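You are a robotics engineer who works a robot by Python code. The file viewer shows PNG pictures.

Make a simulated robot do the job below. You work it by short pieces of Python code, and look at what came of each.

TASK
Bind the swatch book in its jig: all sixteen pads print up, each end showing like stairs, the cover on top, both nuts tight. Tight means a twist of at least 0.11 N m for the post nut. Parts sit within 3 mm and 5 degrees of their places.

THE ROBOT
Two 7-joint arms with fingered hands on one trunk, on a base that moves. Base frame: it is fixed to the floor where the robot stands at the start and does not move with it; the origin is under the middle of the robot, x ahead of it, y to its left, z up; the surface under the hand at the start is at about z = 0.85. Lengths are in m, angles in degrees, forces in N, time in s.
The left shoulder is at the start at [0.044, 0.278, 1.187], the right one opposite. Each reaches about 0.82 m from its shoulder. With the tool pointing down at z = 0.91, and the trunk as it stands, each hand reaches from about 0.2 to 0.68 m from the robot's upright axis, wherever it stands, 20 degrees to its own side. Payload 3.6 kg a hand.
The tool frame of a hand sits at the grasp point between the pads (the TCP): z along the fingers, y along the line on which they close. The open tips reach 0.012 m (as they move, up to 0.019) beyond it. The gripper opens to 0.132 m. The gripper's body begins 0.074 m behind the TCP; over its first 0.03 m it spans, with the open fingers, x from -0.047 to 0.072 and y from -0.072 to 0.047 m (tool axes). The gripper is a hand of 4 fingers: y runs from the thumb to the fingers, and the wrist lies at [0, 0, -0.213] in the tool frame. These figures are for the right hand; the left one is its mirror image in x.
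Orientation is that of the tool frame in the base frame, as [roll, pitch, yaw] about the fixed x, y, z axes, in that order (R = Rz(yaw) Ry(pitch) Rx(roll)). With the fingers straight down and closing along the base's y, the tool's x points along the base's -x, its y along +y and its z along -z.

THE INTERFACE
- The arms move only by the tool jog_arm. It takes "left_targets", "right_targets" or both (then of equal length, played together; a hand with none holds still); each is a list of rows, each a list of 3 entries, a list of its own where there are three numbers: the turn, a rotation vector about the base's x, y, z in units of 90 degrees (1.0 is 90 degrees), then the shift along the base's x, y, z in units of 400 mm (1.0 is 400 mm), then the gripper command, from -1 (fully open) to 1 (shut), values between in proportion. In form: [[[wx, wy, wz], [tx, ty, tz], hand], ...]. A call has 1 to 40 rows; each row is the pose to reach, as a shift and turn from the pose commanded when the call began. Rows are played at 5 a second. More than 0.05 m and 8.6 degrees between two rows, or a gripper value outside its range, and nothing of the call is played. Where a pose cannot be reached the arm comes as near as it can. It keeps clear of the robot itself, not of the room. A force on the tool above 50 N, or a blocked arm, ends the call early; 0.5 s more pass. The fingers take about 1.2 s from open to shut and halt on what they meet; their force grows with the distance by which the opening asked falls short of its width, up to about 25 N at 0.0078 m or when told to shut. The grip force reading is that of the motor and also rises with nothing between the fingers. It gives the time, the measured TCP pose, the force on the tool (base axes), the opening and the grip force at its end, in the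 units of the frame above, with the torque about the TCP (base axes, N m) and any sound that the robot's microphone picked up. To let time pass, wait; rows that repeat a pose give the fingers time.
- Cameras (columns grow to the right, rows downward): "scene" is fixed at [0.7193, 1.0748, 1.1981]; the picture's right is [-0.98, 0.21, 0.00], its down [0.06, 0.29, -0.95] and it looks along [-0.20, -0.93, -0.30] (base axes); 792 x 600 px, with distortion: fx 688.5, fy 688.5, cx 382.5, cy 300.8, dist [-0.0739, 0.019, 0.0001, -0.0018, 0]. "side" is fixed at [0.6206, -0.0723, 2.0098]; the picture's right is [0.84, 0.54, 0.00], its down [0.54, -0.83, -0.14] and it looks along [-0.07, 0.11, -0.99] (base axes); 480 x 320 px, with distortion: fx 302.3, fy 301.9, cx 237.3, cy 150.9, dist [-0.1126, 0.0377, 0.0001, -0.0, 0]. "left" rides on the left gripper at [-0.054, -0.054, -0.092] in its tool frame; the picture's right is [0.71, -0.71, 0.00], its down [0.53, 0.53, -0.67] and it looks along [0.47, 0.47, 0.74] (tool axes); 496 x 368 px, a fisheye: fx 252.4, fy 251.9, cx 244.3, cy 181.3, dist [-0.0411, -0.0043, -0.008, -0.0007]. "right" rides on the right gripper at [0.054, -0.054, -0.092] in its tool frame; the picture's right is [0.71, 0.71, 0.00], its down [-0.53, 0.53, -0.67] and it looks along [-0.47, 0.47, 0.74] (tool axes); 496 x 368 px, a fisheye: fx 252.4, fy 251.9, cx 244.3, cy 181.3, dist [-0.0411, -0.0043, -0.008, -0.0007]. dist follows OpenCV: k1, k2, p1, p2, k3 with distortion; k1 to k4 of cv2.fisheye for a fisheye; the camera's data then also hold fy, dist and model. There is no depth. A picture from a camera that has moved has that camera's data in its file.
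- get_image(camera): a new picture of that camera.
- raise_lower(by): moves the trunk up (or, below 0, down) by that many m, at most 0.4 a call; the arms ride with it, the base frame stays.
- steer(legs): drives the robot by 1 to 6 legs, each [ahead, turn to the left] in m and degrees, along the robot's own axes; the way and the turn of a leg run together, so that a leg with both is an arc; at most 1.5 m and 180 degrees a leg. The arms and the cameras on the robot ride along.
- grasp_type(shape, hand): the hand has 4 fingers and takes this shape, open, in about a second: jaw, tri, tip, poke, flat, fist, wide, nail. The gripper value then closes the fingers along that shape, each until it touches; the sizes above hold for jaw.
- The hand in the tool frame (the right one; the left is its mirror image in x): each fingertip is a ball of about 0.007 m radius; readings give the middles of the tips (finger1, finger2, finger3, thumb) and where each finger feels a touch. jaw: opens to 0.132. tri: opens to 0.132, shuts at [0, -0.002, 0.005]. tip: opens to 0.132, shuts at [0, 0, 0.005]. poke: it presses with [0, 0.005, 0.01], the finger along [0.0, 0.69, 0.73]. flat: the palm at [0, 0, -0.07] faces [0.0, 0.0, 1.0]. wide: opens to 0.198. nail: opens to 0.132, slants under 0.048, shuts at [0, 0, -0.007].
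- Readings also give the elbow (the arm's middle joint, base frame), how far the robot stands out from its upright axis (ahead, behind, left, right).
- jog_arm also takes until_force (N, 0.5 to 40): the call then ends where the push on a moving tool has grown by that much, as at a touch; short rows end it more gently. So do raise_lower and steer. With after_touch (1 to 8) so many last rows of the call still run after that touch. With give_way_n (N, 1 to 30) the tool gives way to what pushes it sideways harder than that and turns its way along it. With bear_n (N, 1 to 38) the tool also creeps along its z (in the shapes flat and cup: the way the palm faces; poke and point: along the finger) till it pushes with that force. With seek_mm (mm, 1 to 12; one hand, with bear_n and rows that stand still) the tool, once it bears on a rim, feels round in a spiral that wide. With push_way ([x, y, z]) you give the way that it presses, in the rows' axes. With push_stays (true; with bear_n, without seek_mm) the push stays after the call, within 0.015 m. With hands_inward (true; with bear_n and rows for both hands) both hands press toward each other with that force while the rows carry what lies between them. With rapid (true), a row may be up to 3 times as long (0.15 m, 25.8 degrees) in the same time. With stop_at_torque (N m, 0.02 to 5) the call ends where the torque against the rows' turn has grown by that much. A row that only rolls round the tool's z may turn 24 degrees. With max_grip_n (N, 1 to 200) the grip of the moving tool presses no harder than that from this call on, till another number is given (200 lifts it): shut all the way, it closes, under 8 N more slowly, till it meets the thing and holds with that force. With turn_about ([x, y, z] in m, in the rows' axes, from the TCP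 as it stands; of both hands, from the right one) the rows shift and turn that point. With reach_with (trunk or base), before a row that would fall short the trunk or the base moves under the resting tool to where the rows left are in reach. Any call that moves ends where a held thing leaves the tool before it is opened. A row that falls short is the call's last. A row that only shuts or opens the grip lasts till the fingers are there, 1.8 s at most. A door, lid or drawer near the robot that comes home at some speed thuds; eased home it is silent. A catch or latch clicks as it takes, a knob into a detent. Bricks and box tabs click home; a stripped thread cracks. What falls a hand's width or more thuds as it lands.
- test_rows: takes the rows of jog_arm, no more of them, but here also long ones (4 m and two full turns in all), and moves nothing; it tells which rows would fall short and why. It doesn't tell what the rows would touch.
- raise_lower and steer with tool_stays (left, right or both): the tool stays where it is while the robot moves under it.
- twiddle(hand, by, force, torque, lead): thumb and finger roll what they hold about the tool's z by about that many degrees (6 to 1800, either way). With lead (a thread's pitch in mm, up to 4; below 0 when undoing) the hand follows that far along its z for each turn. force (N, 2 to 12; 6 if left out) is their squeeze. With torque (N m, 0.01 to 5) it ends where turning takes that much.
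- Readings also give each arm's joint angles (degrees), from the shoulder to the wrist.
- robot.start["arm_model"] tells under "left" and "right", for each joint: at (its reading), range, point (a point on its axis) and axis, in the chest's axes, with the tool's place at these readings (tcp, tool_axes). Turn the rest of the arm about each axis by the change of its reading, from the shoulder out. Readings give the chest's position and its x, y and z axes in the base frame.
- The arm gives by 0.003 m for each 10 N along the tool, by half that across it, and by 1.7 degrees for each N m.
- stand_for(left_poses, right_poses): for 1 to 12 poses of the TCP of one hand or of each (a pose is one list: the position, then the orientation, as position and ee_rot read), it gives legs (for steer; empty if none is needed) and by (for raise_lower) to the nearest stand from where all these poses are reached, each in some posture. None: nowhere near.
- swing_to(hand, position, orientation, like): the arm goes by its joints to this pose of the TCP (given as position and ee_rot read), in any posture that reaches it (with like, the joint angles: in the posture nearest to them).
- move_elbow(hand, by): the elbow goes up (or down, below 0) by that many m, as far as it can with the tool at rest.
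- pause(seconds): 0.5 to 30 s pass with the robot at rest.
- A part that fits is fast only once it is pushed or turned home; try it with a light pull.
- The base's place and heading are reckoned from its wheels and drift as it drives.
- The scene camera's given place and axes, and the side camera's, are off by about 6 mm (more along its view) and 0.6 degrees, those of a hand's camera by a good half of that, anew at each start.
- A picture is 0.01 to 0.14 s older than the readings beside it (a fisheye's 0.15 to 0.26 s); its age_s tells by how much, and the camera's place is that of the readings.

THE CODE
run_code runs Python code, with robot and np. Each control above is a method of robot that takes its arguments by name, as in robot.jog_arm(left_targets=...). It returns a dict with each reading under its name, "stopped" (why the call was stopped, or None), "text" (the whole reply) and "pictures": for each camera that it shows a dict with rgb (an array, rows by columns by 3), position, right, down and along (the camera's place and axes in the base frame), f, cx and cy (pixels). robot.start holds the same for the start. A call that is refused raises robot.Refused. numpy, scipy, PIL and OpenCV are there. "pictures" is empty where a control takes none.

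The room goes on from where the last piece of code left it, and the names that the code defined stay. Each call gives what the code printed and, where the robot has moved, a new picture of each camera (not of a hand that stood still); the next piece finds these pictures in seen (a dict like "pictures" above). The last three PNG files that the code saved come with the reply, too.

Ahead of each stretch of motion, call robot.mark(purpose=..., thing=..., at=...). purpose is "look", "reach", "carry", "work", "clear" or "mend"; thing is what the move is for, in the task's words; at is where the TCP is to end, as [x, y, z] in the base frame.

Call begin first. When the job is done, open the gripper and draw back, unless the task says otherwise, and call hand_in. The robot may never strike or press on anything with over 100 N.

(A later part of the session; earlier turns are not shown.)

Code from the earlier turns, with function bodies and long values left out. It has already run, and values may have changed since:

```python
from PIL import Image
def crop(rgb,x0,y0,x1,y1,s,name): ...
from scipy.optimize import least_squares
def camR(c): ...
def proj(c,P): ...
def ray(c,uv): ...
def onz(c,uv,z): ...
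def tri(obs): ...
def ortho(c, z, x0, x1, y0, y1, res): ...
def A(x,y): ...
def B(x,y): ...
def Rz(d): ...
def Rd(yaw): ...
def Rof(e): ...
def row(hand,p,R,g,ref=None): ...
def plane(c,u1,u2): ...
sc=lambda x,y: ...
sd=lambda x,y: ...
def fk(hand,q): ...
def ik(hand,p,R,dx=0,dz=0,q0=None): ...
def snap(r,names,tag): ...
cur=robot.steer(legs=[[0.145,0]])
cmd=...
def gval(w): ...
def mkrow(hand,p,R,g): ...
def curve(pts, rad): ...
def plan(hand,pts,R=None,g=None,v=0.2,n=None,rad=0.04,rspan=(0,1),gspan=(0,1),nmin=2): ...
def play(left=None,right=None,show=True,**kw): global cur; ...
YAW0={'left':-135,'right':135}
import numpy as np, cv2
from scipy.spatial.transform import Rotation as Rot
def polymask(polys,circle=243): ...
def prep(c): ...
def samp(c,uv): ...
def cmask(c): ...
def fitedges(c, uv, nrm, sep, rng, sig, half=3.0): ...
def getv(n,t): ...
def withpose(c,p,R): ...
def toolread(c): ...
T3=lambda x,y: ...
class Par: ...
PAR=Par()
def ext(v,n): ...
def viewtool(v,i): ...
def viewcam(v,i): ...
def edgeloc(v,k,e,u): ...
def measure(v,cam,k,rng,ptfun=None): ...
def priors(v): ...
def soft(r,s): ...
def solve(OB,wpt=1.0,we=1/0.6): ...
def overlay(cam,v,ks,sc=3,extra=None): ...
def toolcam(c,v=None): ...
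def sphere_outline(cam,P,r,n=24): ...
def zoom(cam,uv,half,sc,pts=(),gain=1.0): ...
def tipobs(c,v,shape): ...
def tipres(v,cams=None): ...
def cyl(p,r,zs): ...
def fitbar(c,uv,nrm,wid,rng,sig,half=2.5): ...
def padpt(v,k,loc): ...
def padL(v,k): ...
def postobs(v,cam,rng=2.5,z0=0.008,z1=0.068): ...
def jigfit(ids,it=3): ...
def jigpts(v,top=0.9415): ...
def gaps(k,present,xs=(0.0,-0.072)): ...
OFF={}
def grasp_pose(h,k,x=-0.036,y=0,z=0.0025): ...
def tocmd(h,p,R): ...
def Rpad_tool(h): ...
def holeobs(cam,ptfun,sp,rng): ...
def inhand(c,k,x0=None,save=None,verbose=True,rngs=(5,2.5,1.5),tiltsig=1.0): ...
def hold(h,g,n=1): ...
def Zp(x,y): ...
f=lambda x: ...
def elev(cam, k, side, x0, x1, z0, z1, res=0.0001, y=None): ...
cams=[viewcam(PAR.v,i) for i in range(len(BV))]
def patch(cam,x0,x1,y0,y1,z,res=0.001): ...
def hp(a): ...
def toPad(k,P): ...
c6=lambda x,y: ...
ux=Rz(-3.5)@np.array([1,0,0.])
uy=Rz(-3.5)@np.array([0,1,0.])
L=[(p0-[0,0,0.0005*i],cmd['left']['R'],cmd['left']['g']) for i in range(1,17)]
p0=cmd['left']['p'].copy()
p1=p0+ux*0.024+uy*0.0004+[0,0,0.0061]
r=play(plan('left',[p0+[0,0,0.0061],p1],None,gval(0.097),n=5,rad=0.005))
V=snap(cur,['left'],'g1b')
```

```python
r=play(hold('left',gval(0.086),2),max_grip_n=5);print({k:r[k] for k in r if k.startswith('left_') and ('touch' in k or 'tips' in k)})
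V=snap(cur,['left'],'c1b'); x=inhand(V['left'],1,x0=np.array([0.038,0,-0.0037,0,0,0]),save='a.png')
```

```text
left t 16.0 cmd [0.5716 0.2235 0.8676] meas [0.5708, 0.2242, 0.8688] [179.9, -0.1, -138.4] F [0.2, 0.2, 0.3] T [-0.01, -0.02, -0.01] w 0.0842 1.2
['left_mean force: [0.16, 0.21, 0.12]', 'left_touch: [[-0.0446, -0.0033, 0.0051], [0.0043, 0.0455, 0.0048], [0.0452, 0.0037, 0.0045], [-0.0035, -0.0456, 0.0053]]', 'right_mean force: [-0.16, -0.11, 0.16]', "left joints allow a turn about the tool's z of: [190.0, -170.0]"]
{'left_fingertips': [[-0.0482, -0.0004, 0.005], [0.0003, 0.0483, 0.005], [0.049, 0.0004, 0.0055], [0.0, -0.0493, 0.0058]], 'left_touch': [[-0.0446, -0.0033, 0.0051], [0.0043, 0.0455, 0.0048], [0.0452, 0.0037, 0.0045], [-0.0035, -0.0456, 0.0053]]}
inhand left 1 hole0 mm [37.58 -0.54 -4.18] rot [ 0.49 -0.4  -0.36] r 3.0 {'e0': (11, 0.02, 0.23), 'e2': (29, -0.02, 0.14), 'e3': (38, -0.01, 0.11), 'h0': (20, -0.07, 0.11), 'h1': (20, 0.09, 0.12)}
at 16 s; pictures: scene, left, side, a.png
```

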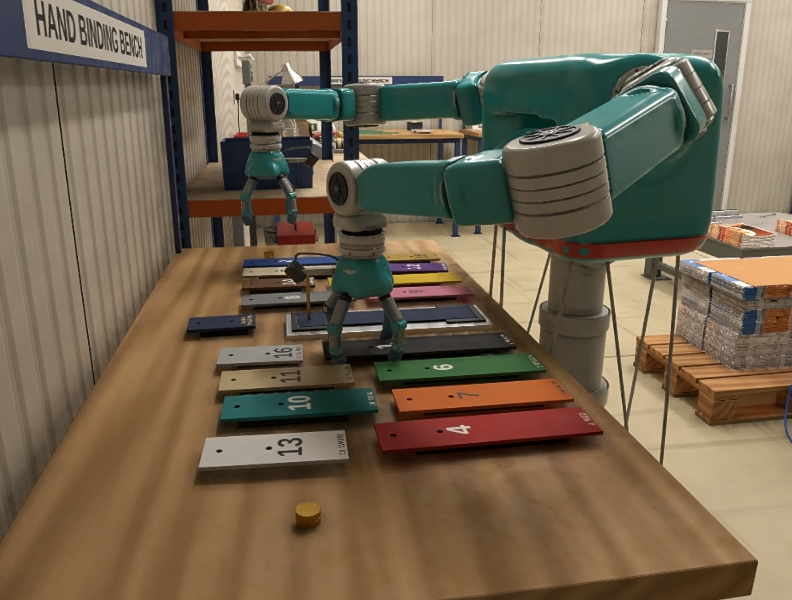

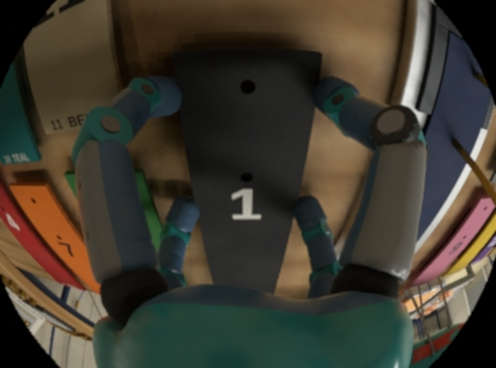

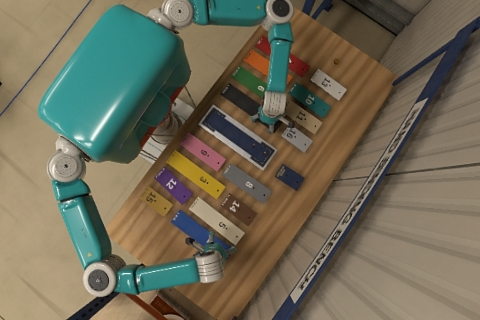

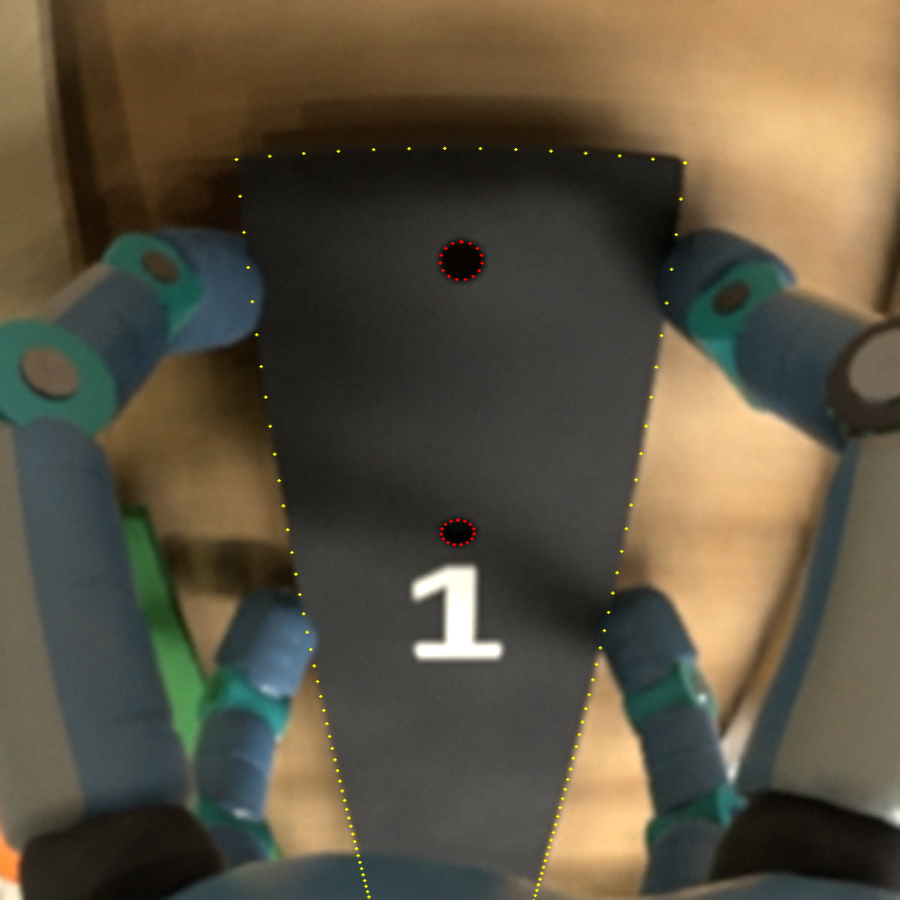

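```python
def fing(h,r=None):
    r=r or cur; print(' tips',r[h+'_fingertips'],'\n touch',r.get(h+'_touch'))
r=play(hold('left',gval(0.080),2),max_grip_n=8);fing('left')
V=snap(cur,['left'],'c1c'); x=inhand(V['left'],1,x0=x,save='a.png')
```

```text
left t 17.1 cmd [0.5716 0.2235 0.8676] meas [0.5708, 0.2242, 0.8687] [179.9, -0.1, -138.4] F [0.4, -0.8, 1.2] T [-0.03, -0.04, 0.0] w 0.0818 3.5
['left_mean force: [-0.04, 0.25, 0.14]', 'left_touch: [[-0.0439, -0.0023, 0.0049], [0.0031, 0.0448, 0.0057], [0.0441, 0.0031, 0.0056], [-0.0032, -0.0462, 0.0045]]', 'right_mean force: [0.2, 0.16, -0.42]', "left joints allow a turn about the tool's z of: [190.0, -170.0]"]
 tips [[-0.0476, -0.0003, 0.0053], [-0.0005, 0.0475, 0.0047], [0.0483, 0.0003, 0.005], [-0.0004, -0.0482, 0.0056]] 
 touch [[-0.0439, -0.0023, 0.0049], [0.0031, 0.0448, 0.0057], [0.0441, 0.0031, 0.0056], [-0.0032, -0.0462, 0.0045]]
inhand left 1 hole0 mm [37.55 -0.46 -4.1 ] rot [ 0.49 -0.44 -0.28] r 3.04 {'e0': (11, 0.04, 0.14), 'e2': (30, -0.02, 0.14), 'e3': (36, -0.02, 0.08), 'h0': (20, -0.08, 0.12), 'h1': (20, 0.11, 0.21)}
at 17 s; pictures: scene, side, a.png
```

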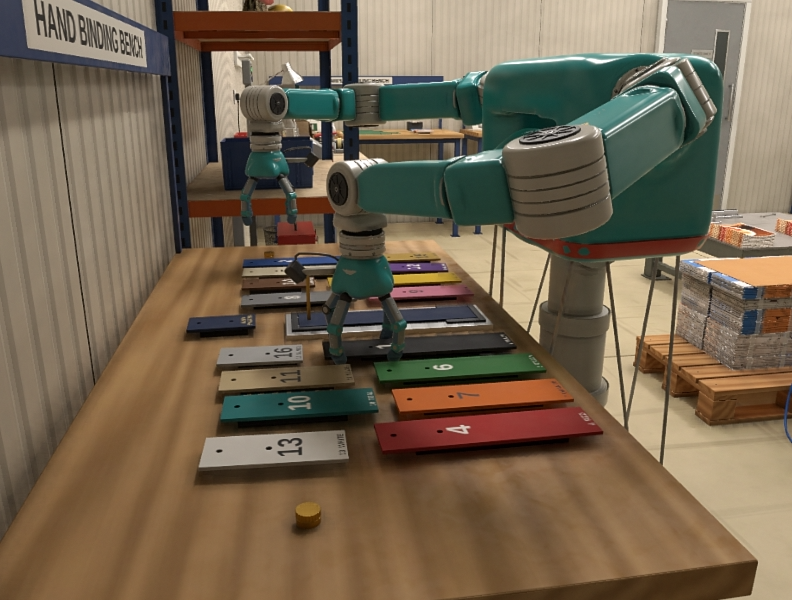

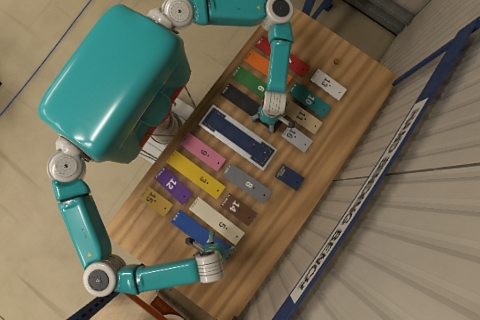

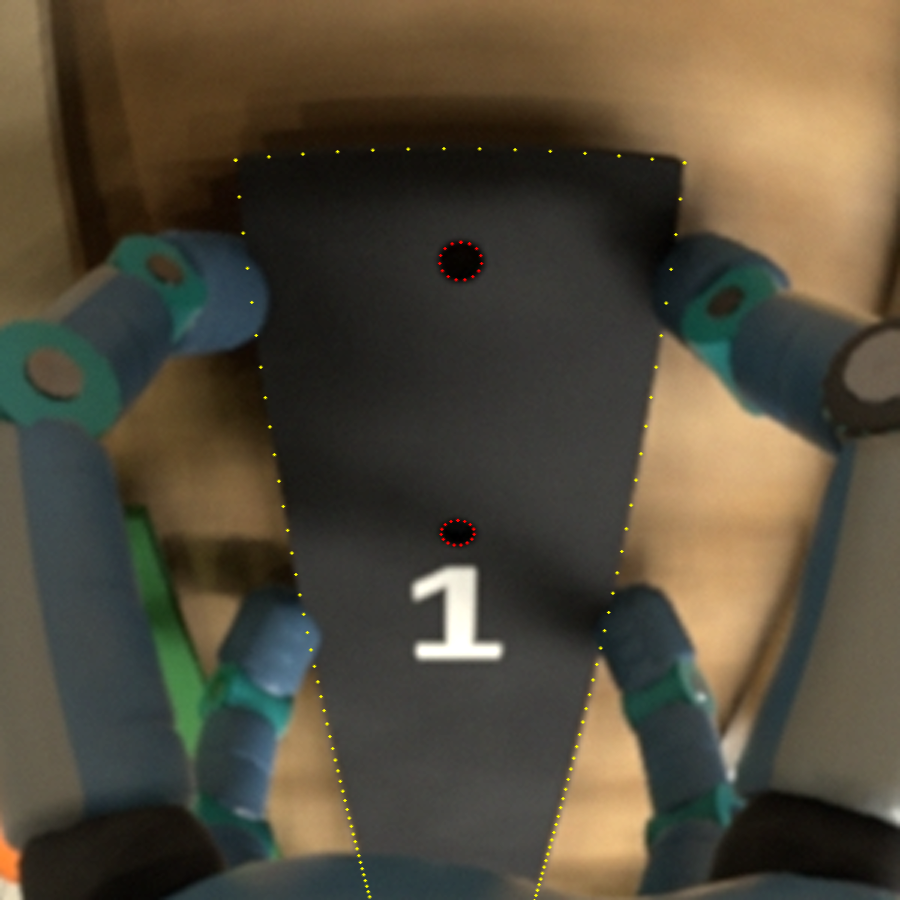

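```python
r=play(hold('left',gval(0.0765),2),max_grip_n=8);fing('left')
if not r['stopped']:
    robot.mark(purpose='carry',thing='pad 1',at=[0.594,0.097,0.955])
    r=play(plan('left',[cmd['left']['p']+[0,0,0.012]],n=3));fing('left')
V=snap(cur,['left','scene'],'l1'); x=inhand(V['left'],1,x0=x,save='a.png',tiltsig=3);crop(V['scene']['rgb'],300,290,540,380,6,'b.png')
```

```text
left t 17.9 cmd [0.5716 0.2235 0.8676] meas [0.5708, 0.2241, 0.8688] [180.0, -0.1, -138.4] F [-0.3, 0.0, 0.3] T [-0.02, 0.0, -0.03] w 0.0806 8.1
['left_mean force: [0.21, -0.01, 0.22]', 'left_touch: [[-0.0436, -0.0031, 0.0045], [0.0033, 0.0436, 0.0054], [0.0437, 0.003, 0.005], [-0.0028, -0.0432, 0.0044]]', 'right_mean force: [-0.07, 0.32, 0.04]', "left joints allow a turn about the tool's z of: [190.0, -170.0]"]
 tips [[-0.0458, 0.0007, 0.0054], [0.0002, 0.0472, 0.0044], [0.0472, 0.0001, 0.0051], [-0.0007, -0.0471, 0.0043]] 
 touch [[-0.0436, -0.0031, 0.0045], [0.0033, 0.0436, 0.0054], [0.0437, 0.003, 0.005], [-0.0028, -0.0432, 0.0044]]
left t 18.8 cmd [0.5716 0.2235 0.8796] meas [0.572, 0.2243, 0.8782] [180.0, -0.1, -138.3] F [-0.7, 0.6, -0.7] T [-0.01, -0.01, -0.01] w 0.0807 8.1
['left_touch: [[-0.0439, -0.0029, 0.0044], [0.0034, 0.0444, 0.0049], [0.0435, 0.003, 0.0044], [-0.0029, -0.0445, 0.005]]', "left joints allow a turn about the tool's z of: [190.0, -160.0]"]
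 tips [[-0.0467, -0.0001, 0.0047], [0.0002, 0.0472, 0.0044], [0.0472, 0.0001, 0.0051], [-0.0007, -0.0471, 0.0043]] 
 touch [[-0.0439, -0.0029, 0.0044], [0.0034, 0.0444, 0.0049], [0.0435, 0.003, 0.0044], [-0.0029, -0.0445, 0.005]]
inhand left 1 hole0 mm [37.42 -0.44 -4.36] rot [ 0.48 -0.5  -0.29] r 3.06 {'e0': (21, 0.01, 0.57), 'e2': (32, -0.01, 0.27), 'e3': (36, -0.03, 0.08), 'h0': (20, -0.1, 0.1), 'h1': (20, 0.16, 0.11)}
at 19 s; pictures: scene, left, side, a.png, b.png
```

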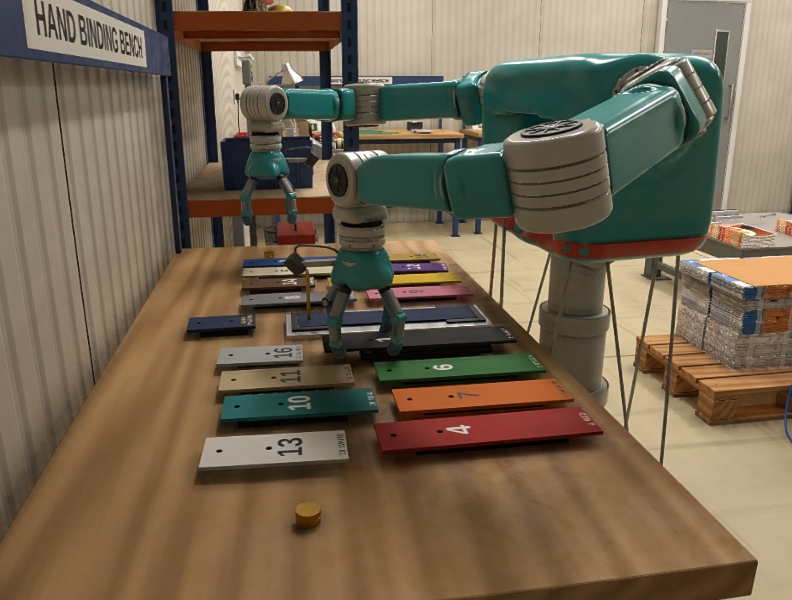

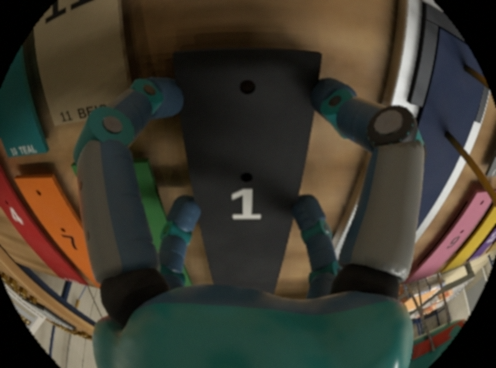

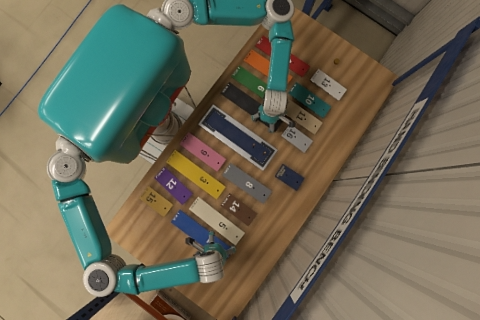

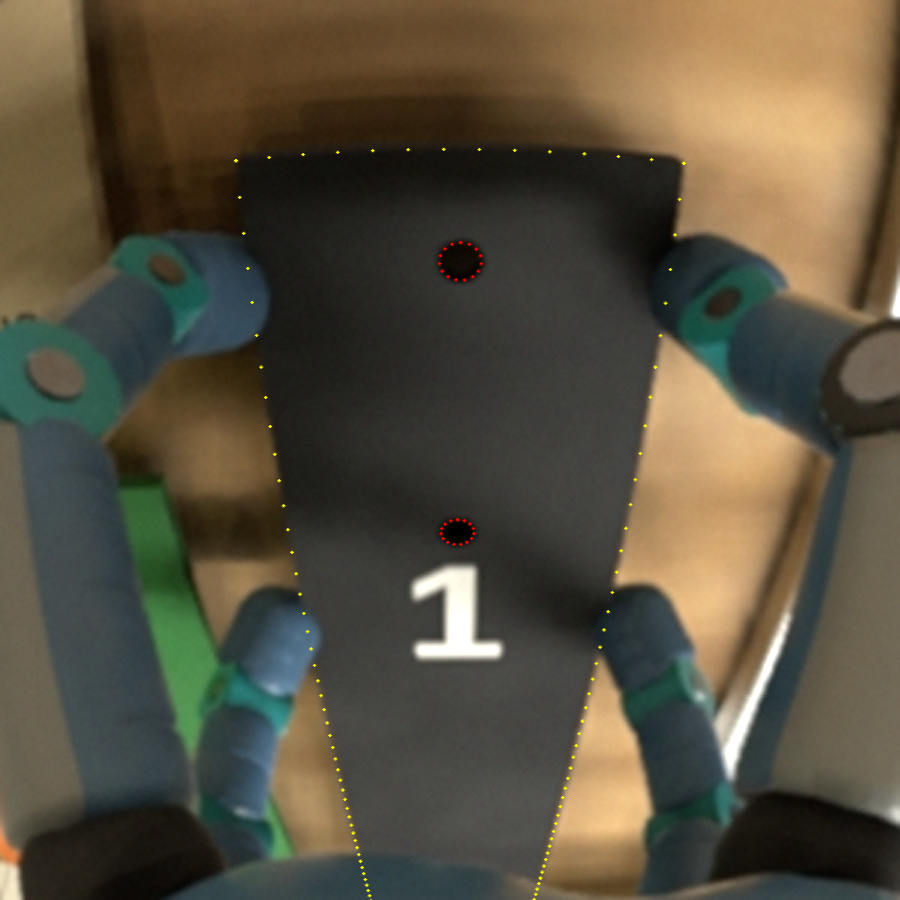

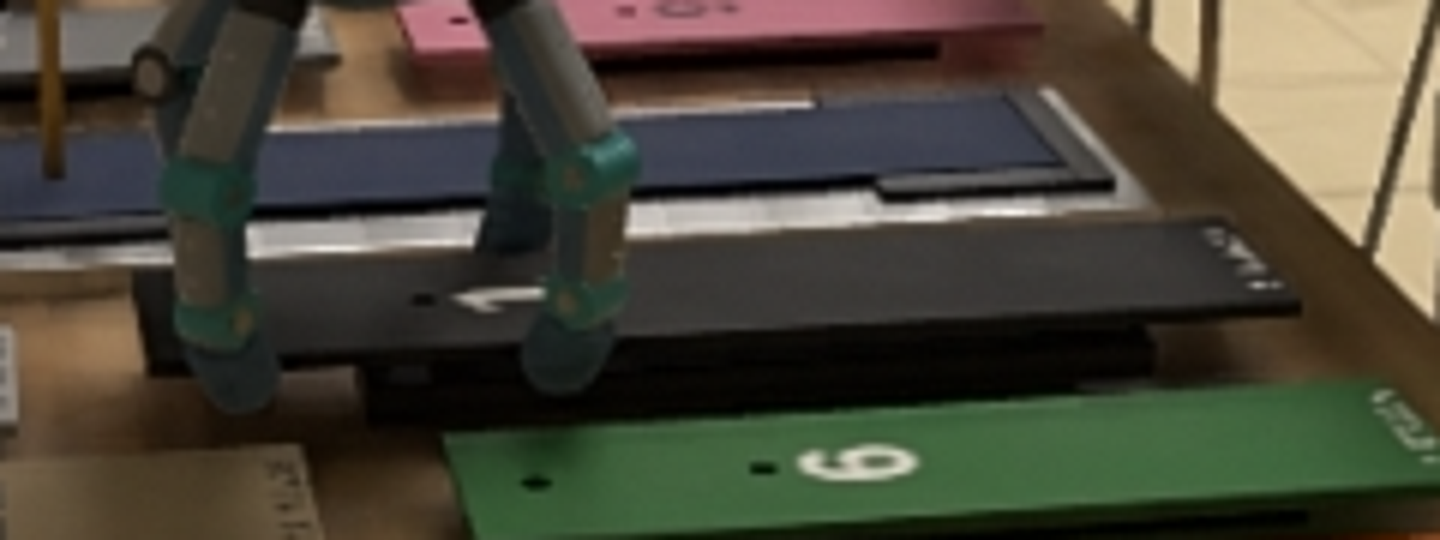

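```python
def place_pose(h,x,ztop,level=False):
    # tool pose that puts the held pad (in-hand pose x) on the posts' line with its top at ztop
    v=PAR.v; a=np.degrees(v['pad',0][2]); R=Rd(YAW0[h]+a-np.degrees(x[5]))
    P=np.r_[v['pad',0][:2],ztop]; return P-R@Rpad_tool(h)@x[:3],R
p,R=place_pose('left',x,0.957); print(p)
OFF['left']=(np.array([0.0,0.0005,-0.0005]),OFF['left'][1])
pc,Rc=tocmd('left',p,R); p0=cmd['left']['p']
robot.mark(purpose='carry',thing='pad 1',at=[float(a) for a in pc])
r=play(plan('left',[np.r_[p0[:2],0.972],np.r_[pc[:2],0.972],pc],Rc,v=0.16,rad=[0.04,0.012]));fing('left')
V=snap(cur,['left','scene','side'],'h1'); x=inhand(V['left'],1,x0=x,tiltsig=3)
crop(V['left']['rgb'],0,0,496,368,3,'a.png');crop(V['scene']['rgb'],270,220,510,340,6,'b.png')
```

```text
[0.5941 0.0971 0.9614]
left t 21.6 cmd [0.5941 0.0966 0.9619] meas [0.5944, 0.0969, 0.9633] [179.9, 0.1, -137.7] F [0.3, 1.6, -0.6] T [-0.02, -0.09, 0.02] w 0.0805 8.1
['left_touch: [[-0.0442, -0.0033, 0.0047], [0.0028, 0.044, 0.0044], [0.0436, 0.0033, 0.005], [-0.0037, -0.0439, 0.0043]]', "left joints allow a turn about the tool's z of: [190.0, -150.0]"]
 tips [[-0.0467, -0.0001, 0.0047], [0.0002, 0.0472, 0.0044], [0.0472, 0.0001, 0.0051], [-0.0007, -0.0471, 0.0043]] 
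 touch [[-0.0442, -0.0033, 0.0047], [0.0028, 0.044, 0.0044], [0.0436, 0.0033, 0.005], [-0.0037, -0.0439, 0.0043]]
inhand left 1 hole0 mm [37.28 -0.61 -4.34] rot [ 1.57 -0.62 -0.24] r 3.18 {'e0': (35, 0.01, 0.63), 'e2': (32, -0.01, 0.15), 'e3': (35, -0.02, 0.26), 'h0': (12, 0.02, 1.0)}
at 22 s; pictures: scene, left, side, a.png, b.png
```

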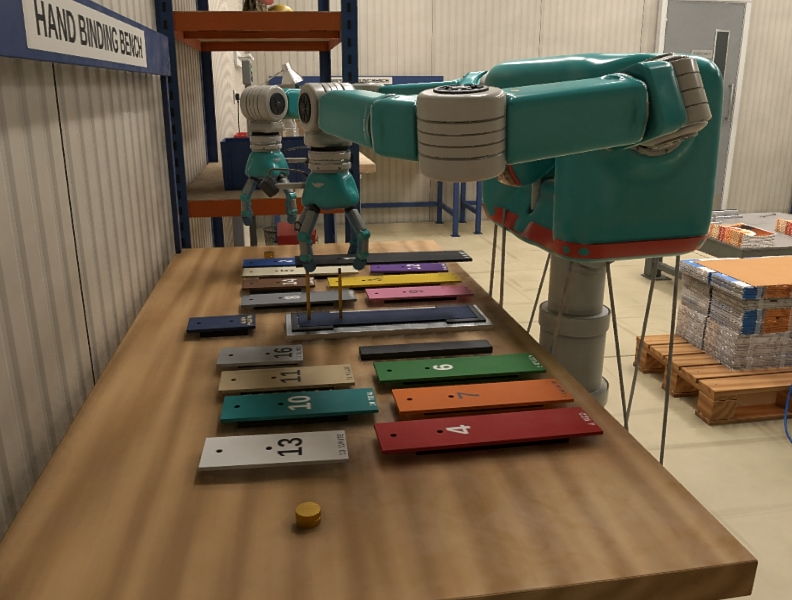

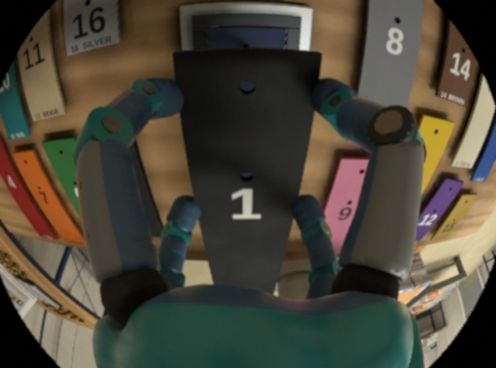

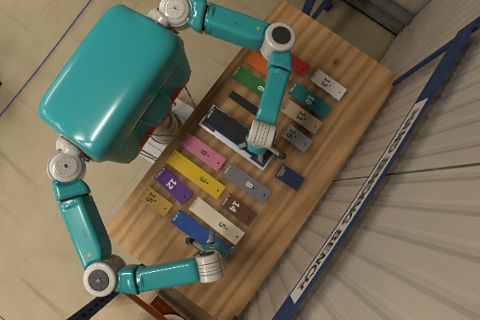

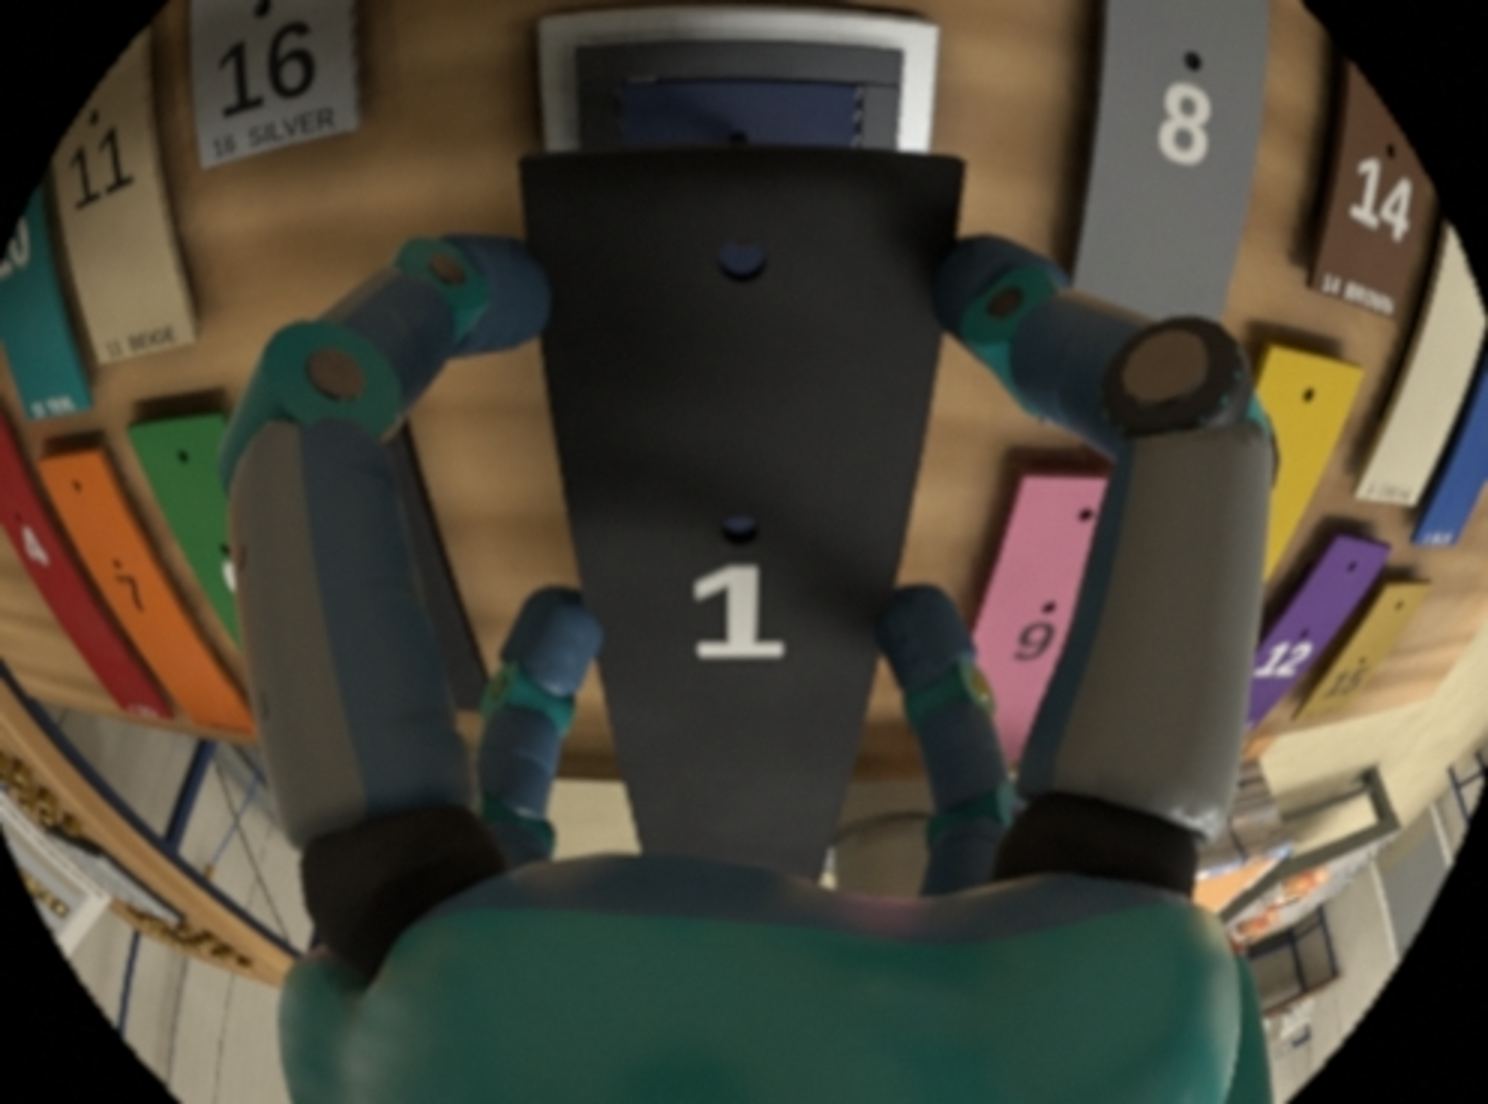

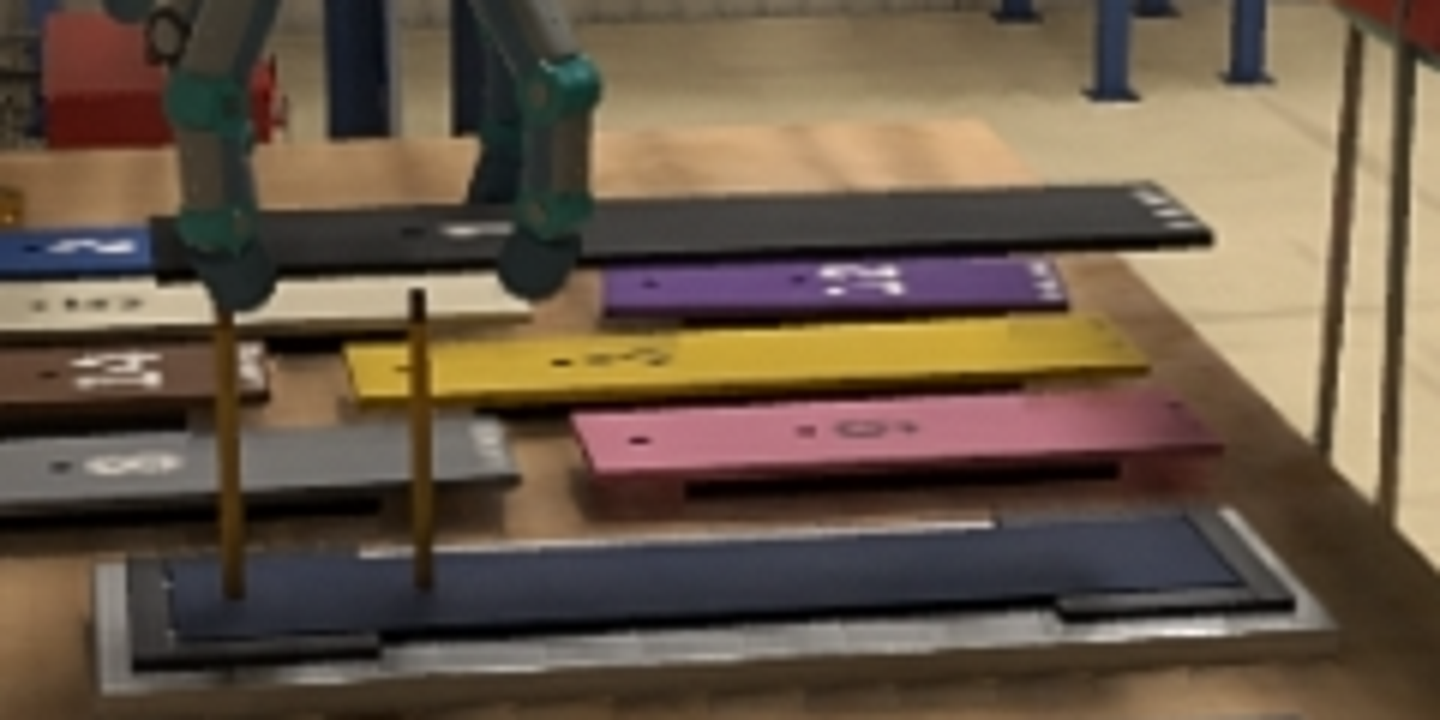

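```python
PRESENT=set(range(2,18))
def heldmask(c,k,x,grow=4):
    tc=toolcam(c); Rn=Rpad_tool(c['name']); v=PAR.v
    pf=lambda loc:(np.atleast_2d(loc)@Rot.from_rotvec(x[3:6]).as_matrix().T+x[:3])@Rn.T
    u=np.linspace(0,1,30); loc=np.vstack([edgeloc(v,k,0,u),edgeloc(v,k,2,u),edgeloc(v,k,1,u[::-1]),edgeloc(v,k,3,u[::-1])])
    m=np.zeros((368,496),np.uint8); cv2.fillPoly(m,[np.clip(proj(tc,pf(loc)),-2000,2000).round().astype(np.int32)],1)
    return cv2.dilate(m,np.ones((grow,grow),np.uint8))>0
def camat(c,p,R):
    o,Rc=ext(PAR.v,c['name']); return withpose(c,p+R@o,Rc@R.T)
def localize(c,held=None,ks=None,verbose=True,save=None,sp=0.0008,sr=0.002):
    v=PAR.v; p0,R0=toolread(c); c=dict(c); prep(c)
    if held: c['mask']=cmask(c)|heldmask(c,*held)
    ks=sorted(PRESENT) if ks is None else ks
    e=np.zeros(6); pose=lambda e:(p0+e[:3],Rot.from_rotvec(e[3:]).as_matrix()@R0)
    for rng in (3,1.5):
        cam=camat(c,*pose(e)); ob=[o for o in (measure(v,cam,k,rng) for k in ks) if o]
        if not ob: break
        Pw=np.vstack([padpt(v,o['k'],edgeloc(v,o['k'],o['E'],o['U'])) for o in ob]); uv=np.vstack([o['uv'] for o in ob]); nn=np.vstack([o['n'] for o in ob])
        res=lambda e:((proj(camat(c,*pose(e)),Pw)-uv)*nn).sum(1)
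        s=least_squares(lambda e:np.r_[soft(res(e),0.4)/0.8,e[:3]/sp,e[3:]/sr],e,x_scale=1e-3); e=s.x
    p,R=pose(e)
    if verbose: print('loc',c['name'],p,Rot.from_matrix(R).as_euler('xyz',degrees=True).round(2),'vs reading',(e[:3]*1000).round(2),np.degrees(e[3:]).round(2),'n',len(Pw),'med',np.median(np.abs(res(e))).round(2),'sd',(np.sqrt(np.diag(np.linalg.inv(s.jac.T@s.jac)))[:3]*1000).round(2))
    if save: Image.fromarray(overlay(camat(c,p,R),v,list(ks)+[0])).save(save)
    return p,R
def holeerr(h,p,R,x):
    v=PAR.v; loc=np.array([[0,0,0],[-v['dim'][7],0,0]]); Ph=p+(loc@Rot.from_rotvec(x[3:6]).as_matrix().T+x[:3])@Rpad_tool(h).T@R.T
    e=(Ph-padpt(v,0,loc))[:,:2]; print('holes minus posts mm',(e*1000).round(2).tolist(),'top z',Ph[:,2]); return e,Ph
x1=np.array([0.03745,-0.00045,-0.00425,np.radians(0.48),np.radians(-0.47),np.radians(-0.29),0])
p,R=localize(V['left'],held=(1,x1),save='a.png'); e,Ph=holeerr('left',p,R,x1)
cs=withpose(V['scene'],cams[0]['position'],camR(cams[0]))
pfw=lambda loc:p+(np.atleast_2d(loc)@Rot.from_rotvec(x1[3:6]).as_matrix().T+x1[:3])@Rpad_tool('left').T@R.T
pts=[(pfw(edgeloc(PAR.v,1,e_,np.linspace(0,1,6 if e_<2 else 30))),(255,255,0)) for e_ in range(4)]+[(Ph,(255,0,0))]+jigpts(PAR.v,0.9425)[:3]
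Image.fromarray(zoom(cs,(385,275),100,7,pts,1.6)[400:1100]).save('b.png')
```

```text
loc left [0.5942 0.0974 0.9616] [-179.99   -0.09 -137.9 ] vs reading [-0.31  0.05 -1.03] [-0.17  0.01 -0.09] n 305 med 0.18 sd [0.21 0.18 0.12]
holes minus posts mm [[0.19, 0.35], [0.18, 0.28]] top z [0.9573 0.9569]
at 22 s; pictures: a.png, b.png
```

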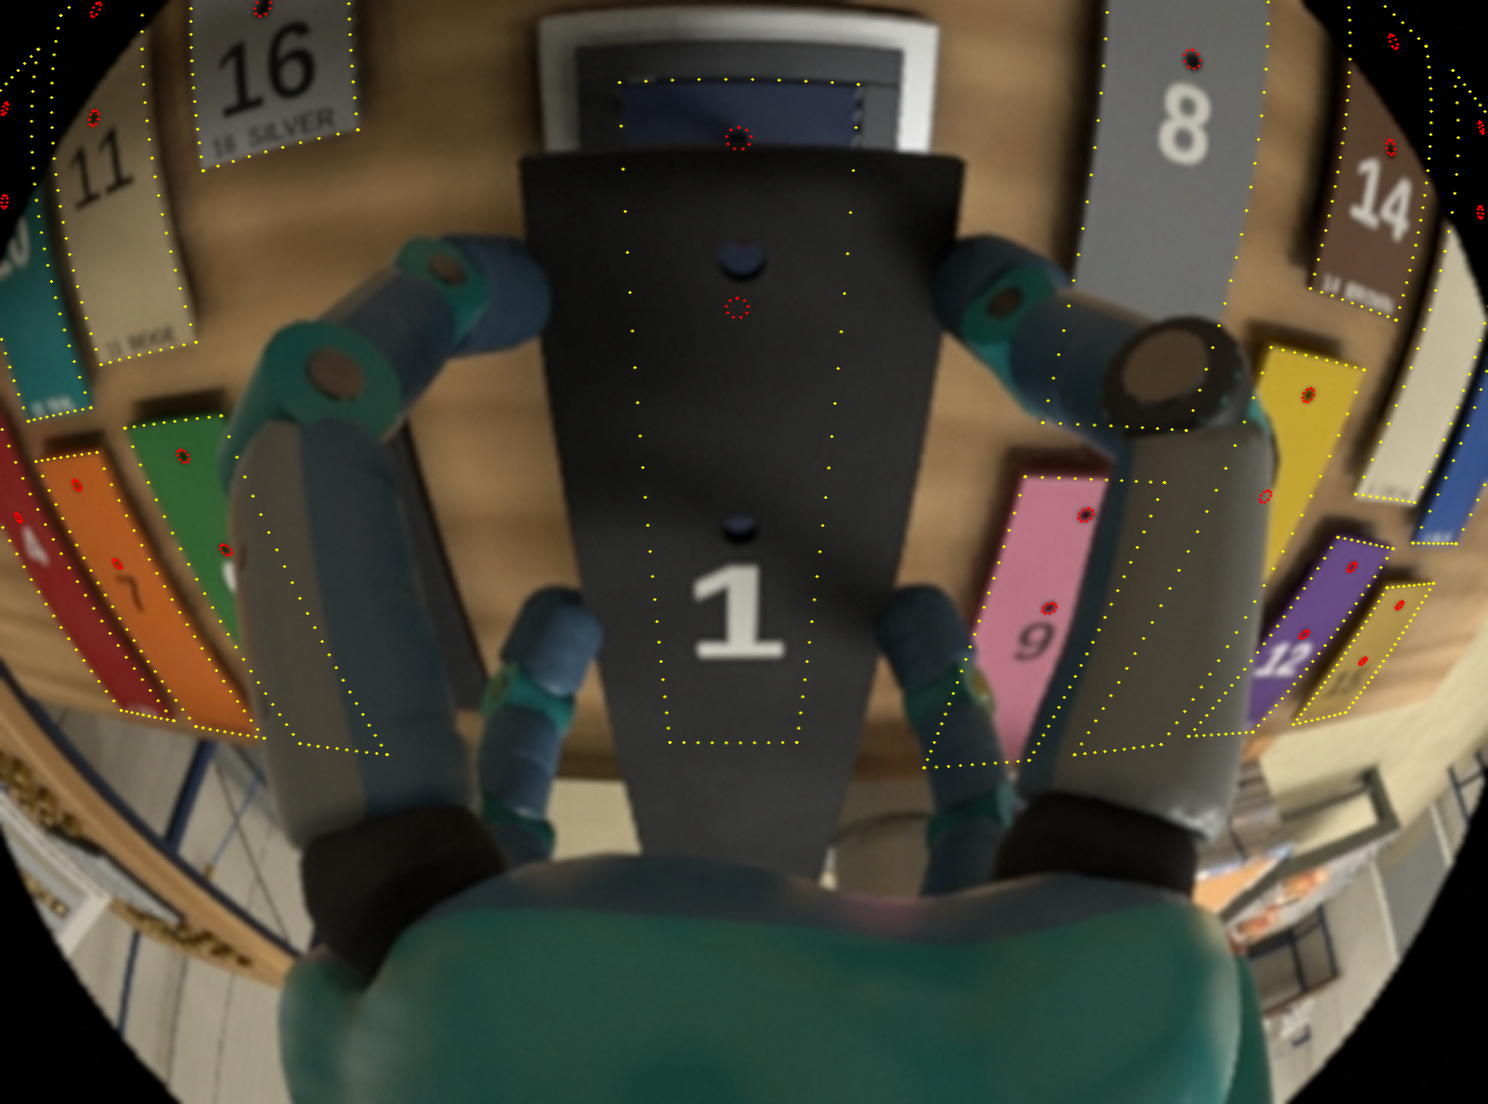

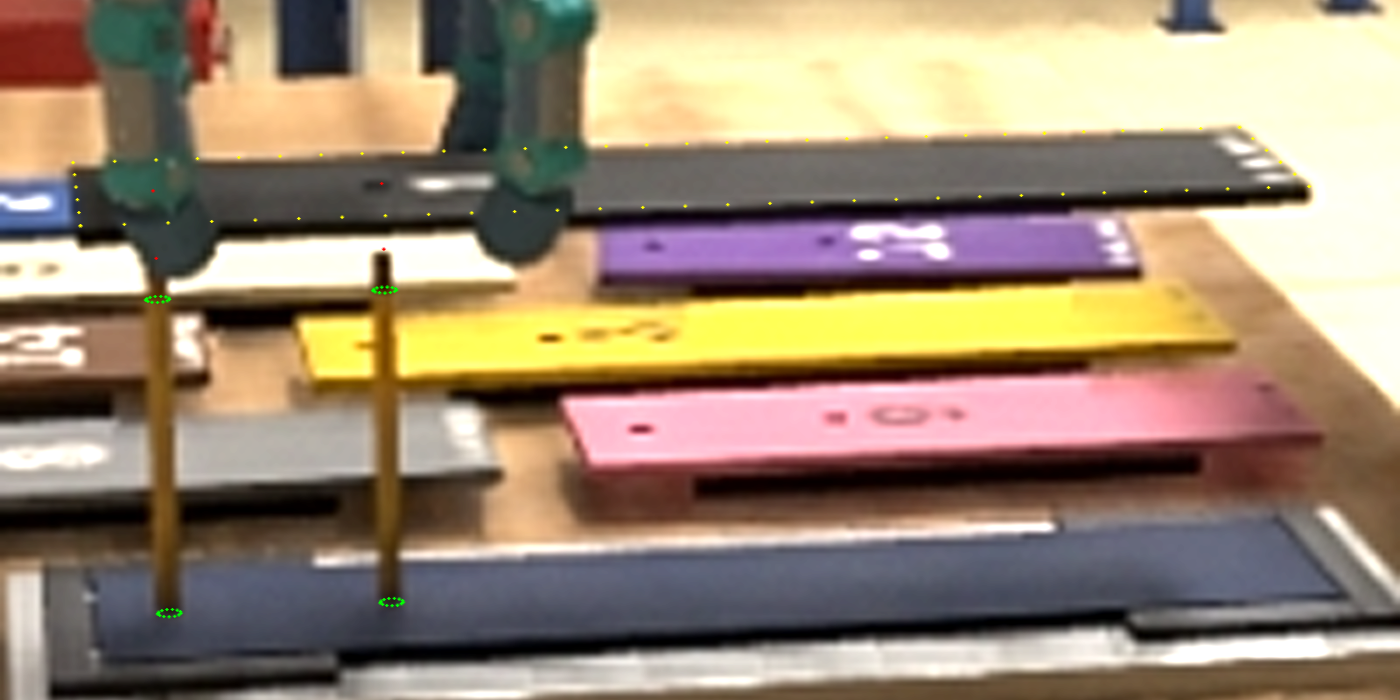

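```python
p0=cmd['left']['p'].copy(); R0=cmd['left']['R']; g=cmd['left']['g']
robot.mark(purpose='carry',thing='pad 1',at=[0.594,0.097,0.873])
dz=np.cumsum([0.003,0.003,0.002]+[0.0012]*8+[0.002,0.002,0.002,0.002])
r=play([(p0+[-0.0003,-0.0003,-d],R0,g) for d in dz],until_force=2.5);fing('left')
V=snap(cur,['left','scene'],'i1'); x=inhand(V['left'],1,x0=x1,tiltsig=3,rngs=(1.5,))
p,R=localize(V['left'],held=(1,x1)); e,Ph=holeerr('left',p,R,x1)
Image.fromarray(zoom(V['left'],(244,130),100,5,[],2.0)).save('a.png');crop(V['scene']['rgb'],270,220,510,340,6,'b.png')
```

```text
left t 24.9 cmd [0.5942 0.0974 0.9429] meas [0.5942, 0.0974, 0.9429] [179.9, -0.1, -137.9] F [-0.6, 0.2, -0.4] T [0.02, -0.02, -0.01] w 0.0804 8.3
STOPPED stopped in row 14 (left hand): the force on the tool changed by as much as was asked; the commanded pose now lies on the row's line, as far along as the tool got
['left_touch: [[-0.0438, -0.0032, 0.0052], [0.0035, 0.0441, 0.0049], [0.0441, 0.0031, 0.005], [-0.0031, -0.0439, 0.0048]]', "left joints allow a turn about the tool's z of: [190.0, -150.0]", "stopped in row 14 (left hand): the force on the tool changed by as much as was asked; the commanded pose now lies on the row's line, as far along as the tool got"]
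 tips [[-0.0467, -0.0001, 0.0047], [0.0002, 0.0472, 0.0044], [0.0472, 0.0001, 0.0051], [-0.0007, -0.0471, 0.0043]] 
 touch [[-0.0438, -0.0032, 0.0052], [0.0035, 0.0441, 0.0049], [0.0441, 0.0031, 0.005], [-0.0031, -0.0439, 0.0048]]
inhand left 1 hole0 mm [37.37 -0.56 -4.12] rot [ 1.2  -0.46 -0.27] r 3.0 {'e0': (23, -0.02, 0.23), 'e2': (33, 0.01, 0.12), 'e3': (35, 0.0, 0.12)}
loc left [0.5943 0.0977 0.9426] [ 179.94   -0.16 -137.89] vs reading [-0.05  0.02  0.01] [-0.1   0.03 -0.02] n 306 med 0.15 sd [0.19 0.17 0.11]
holes minus posts mm [[0.23, 0.58], [0.23, 0.5]] top z [0.9383 0.938 ]
at 25 s; pictures: scene, left, side, a.png, b.png
```

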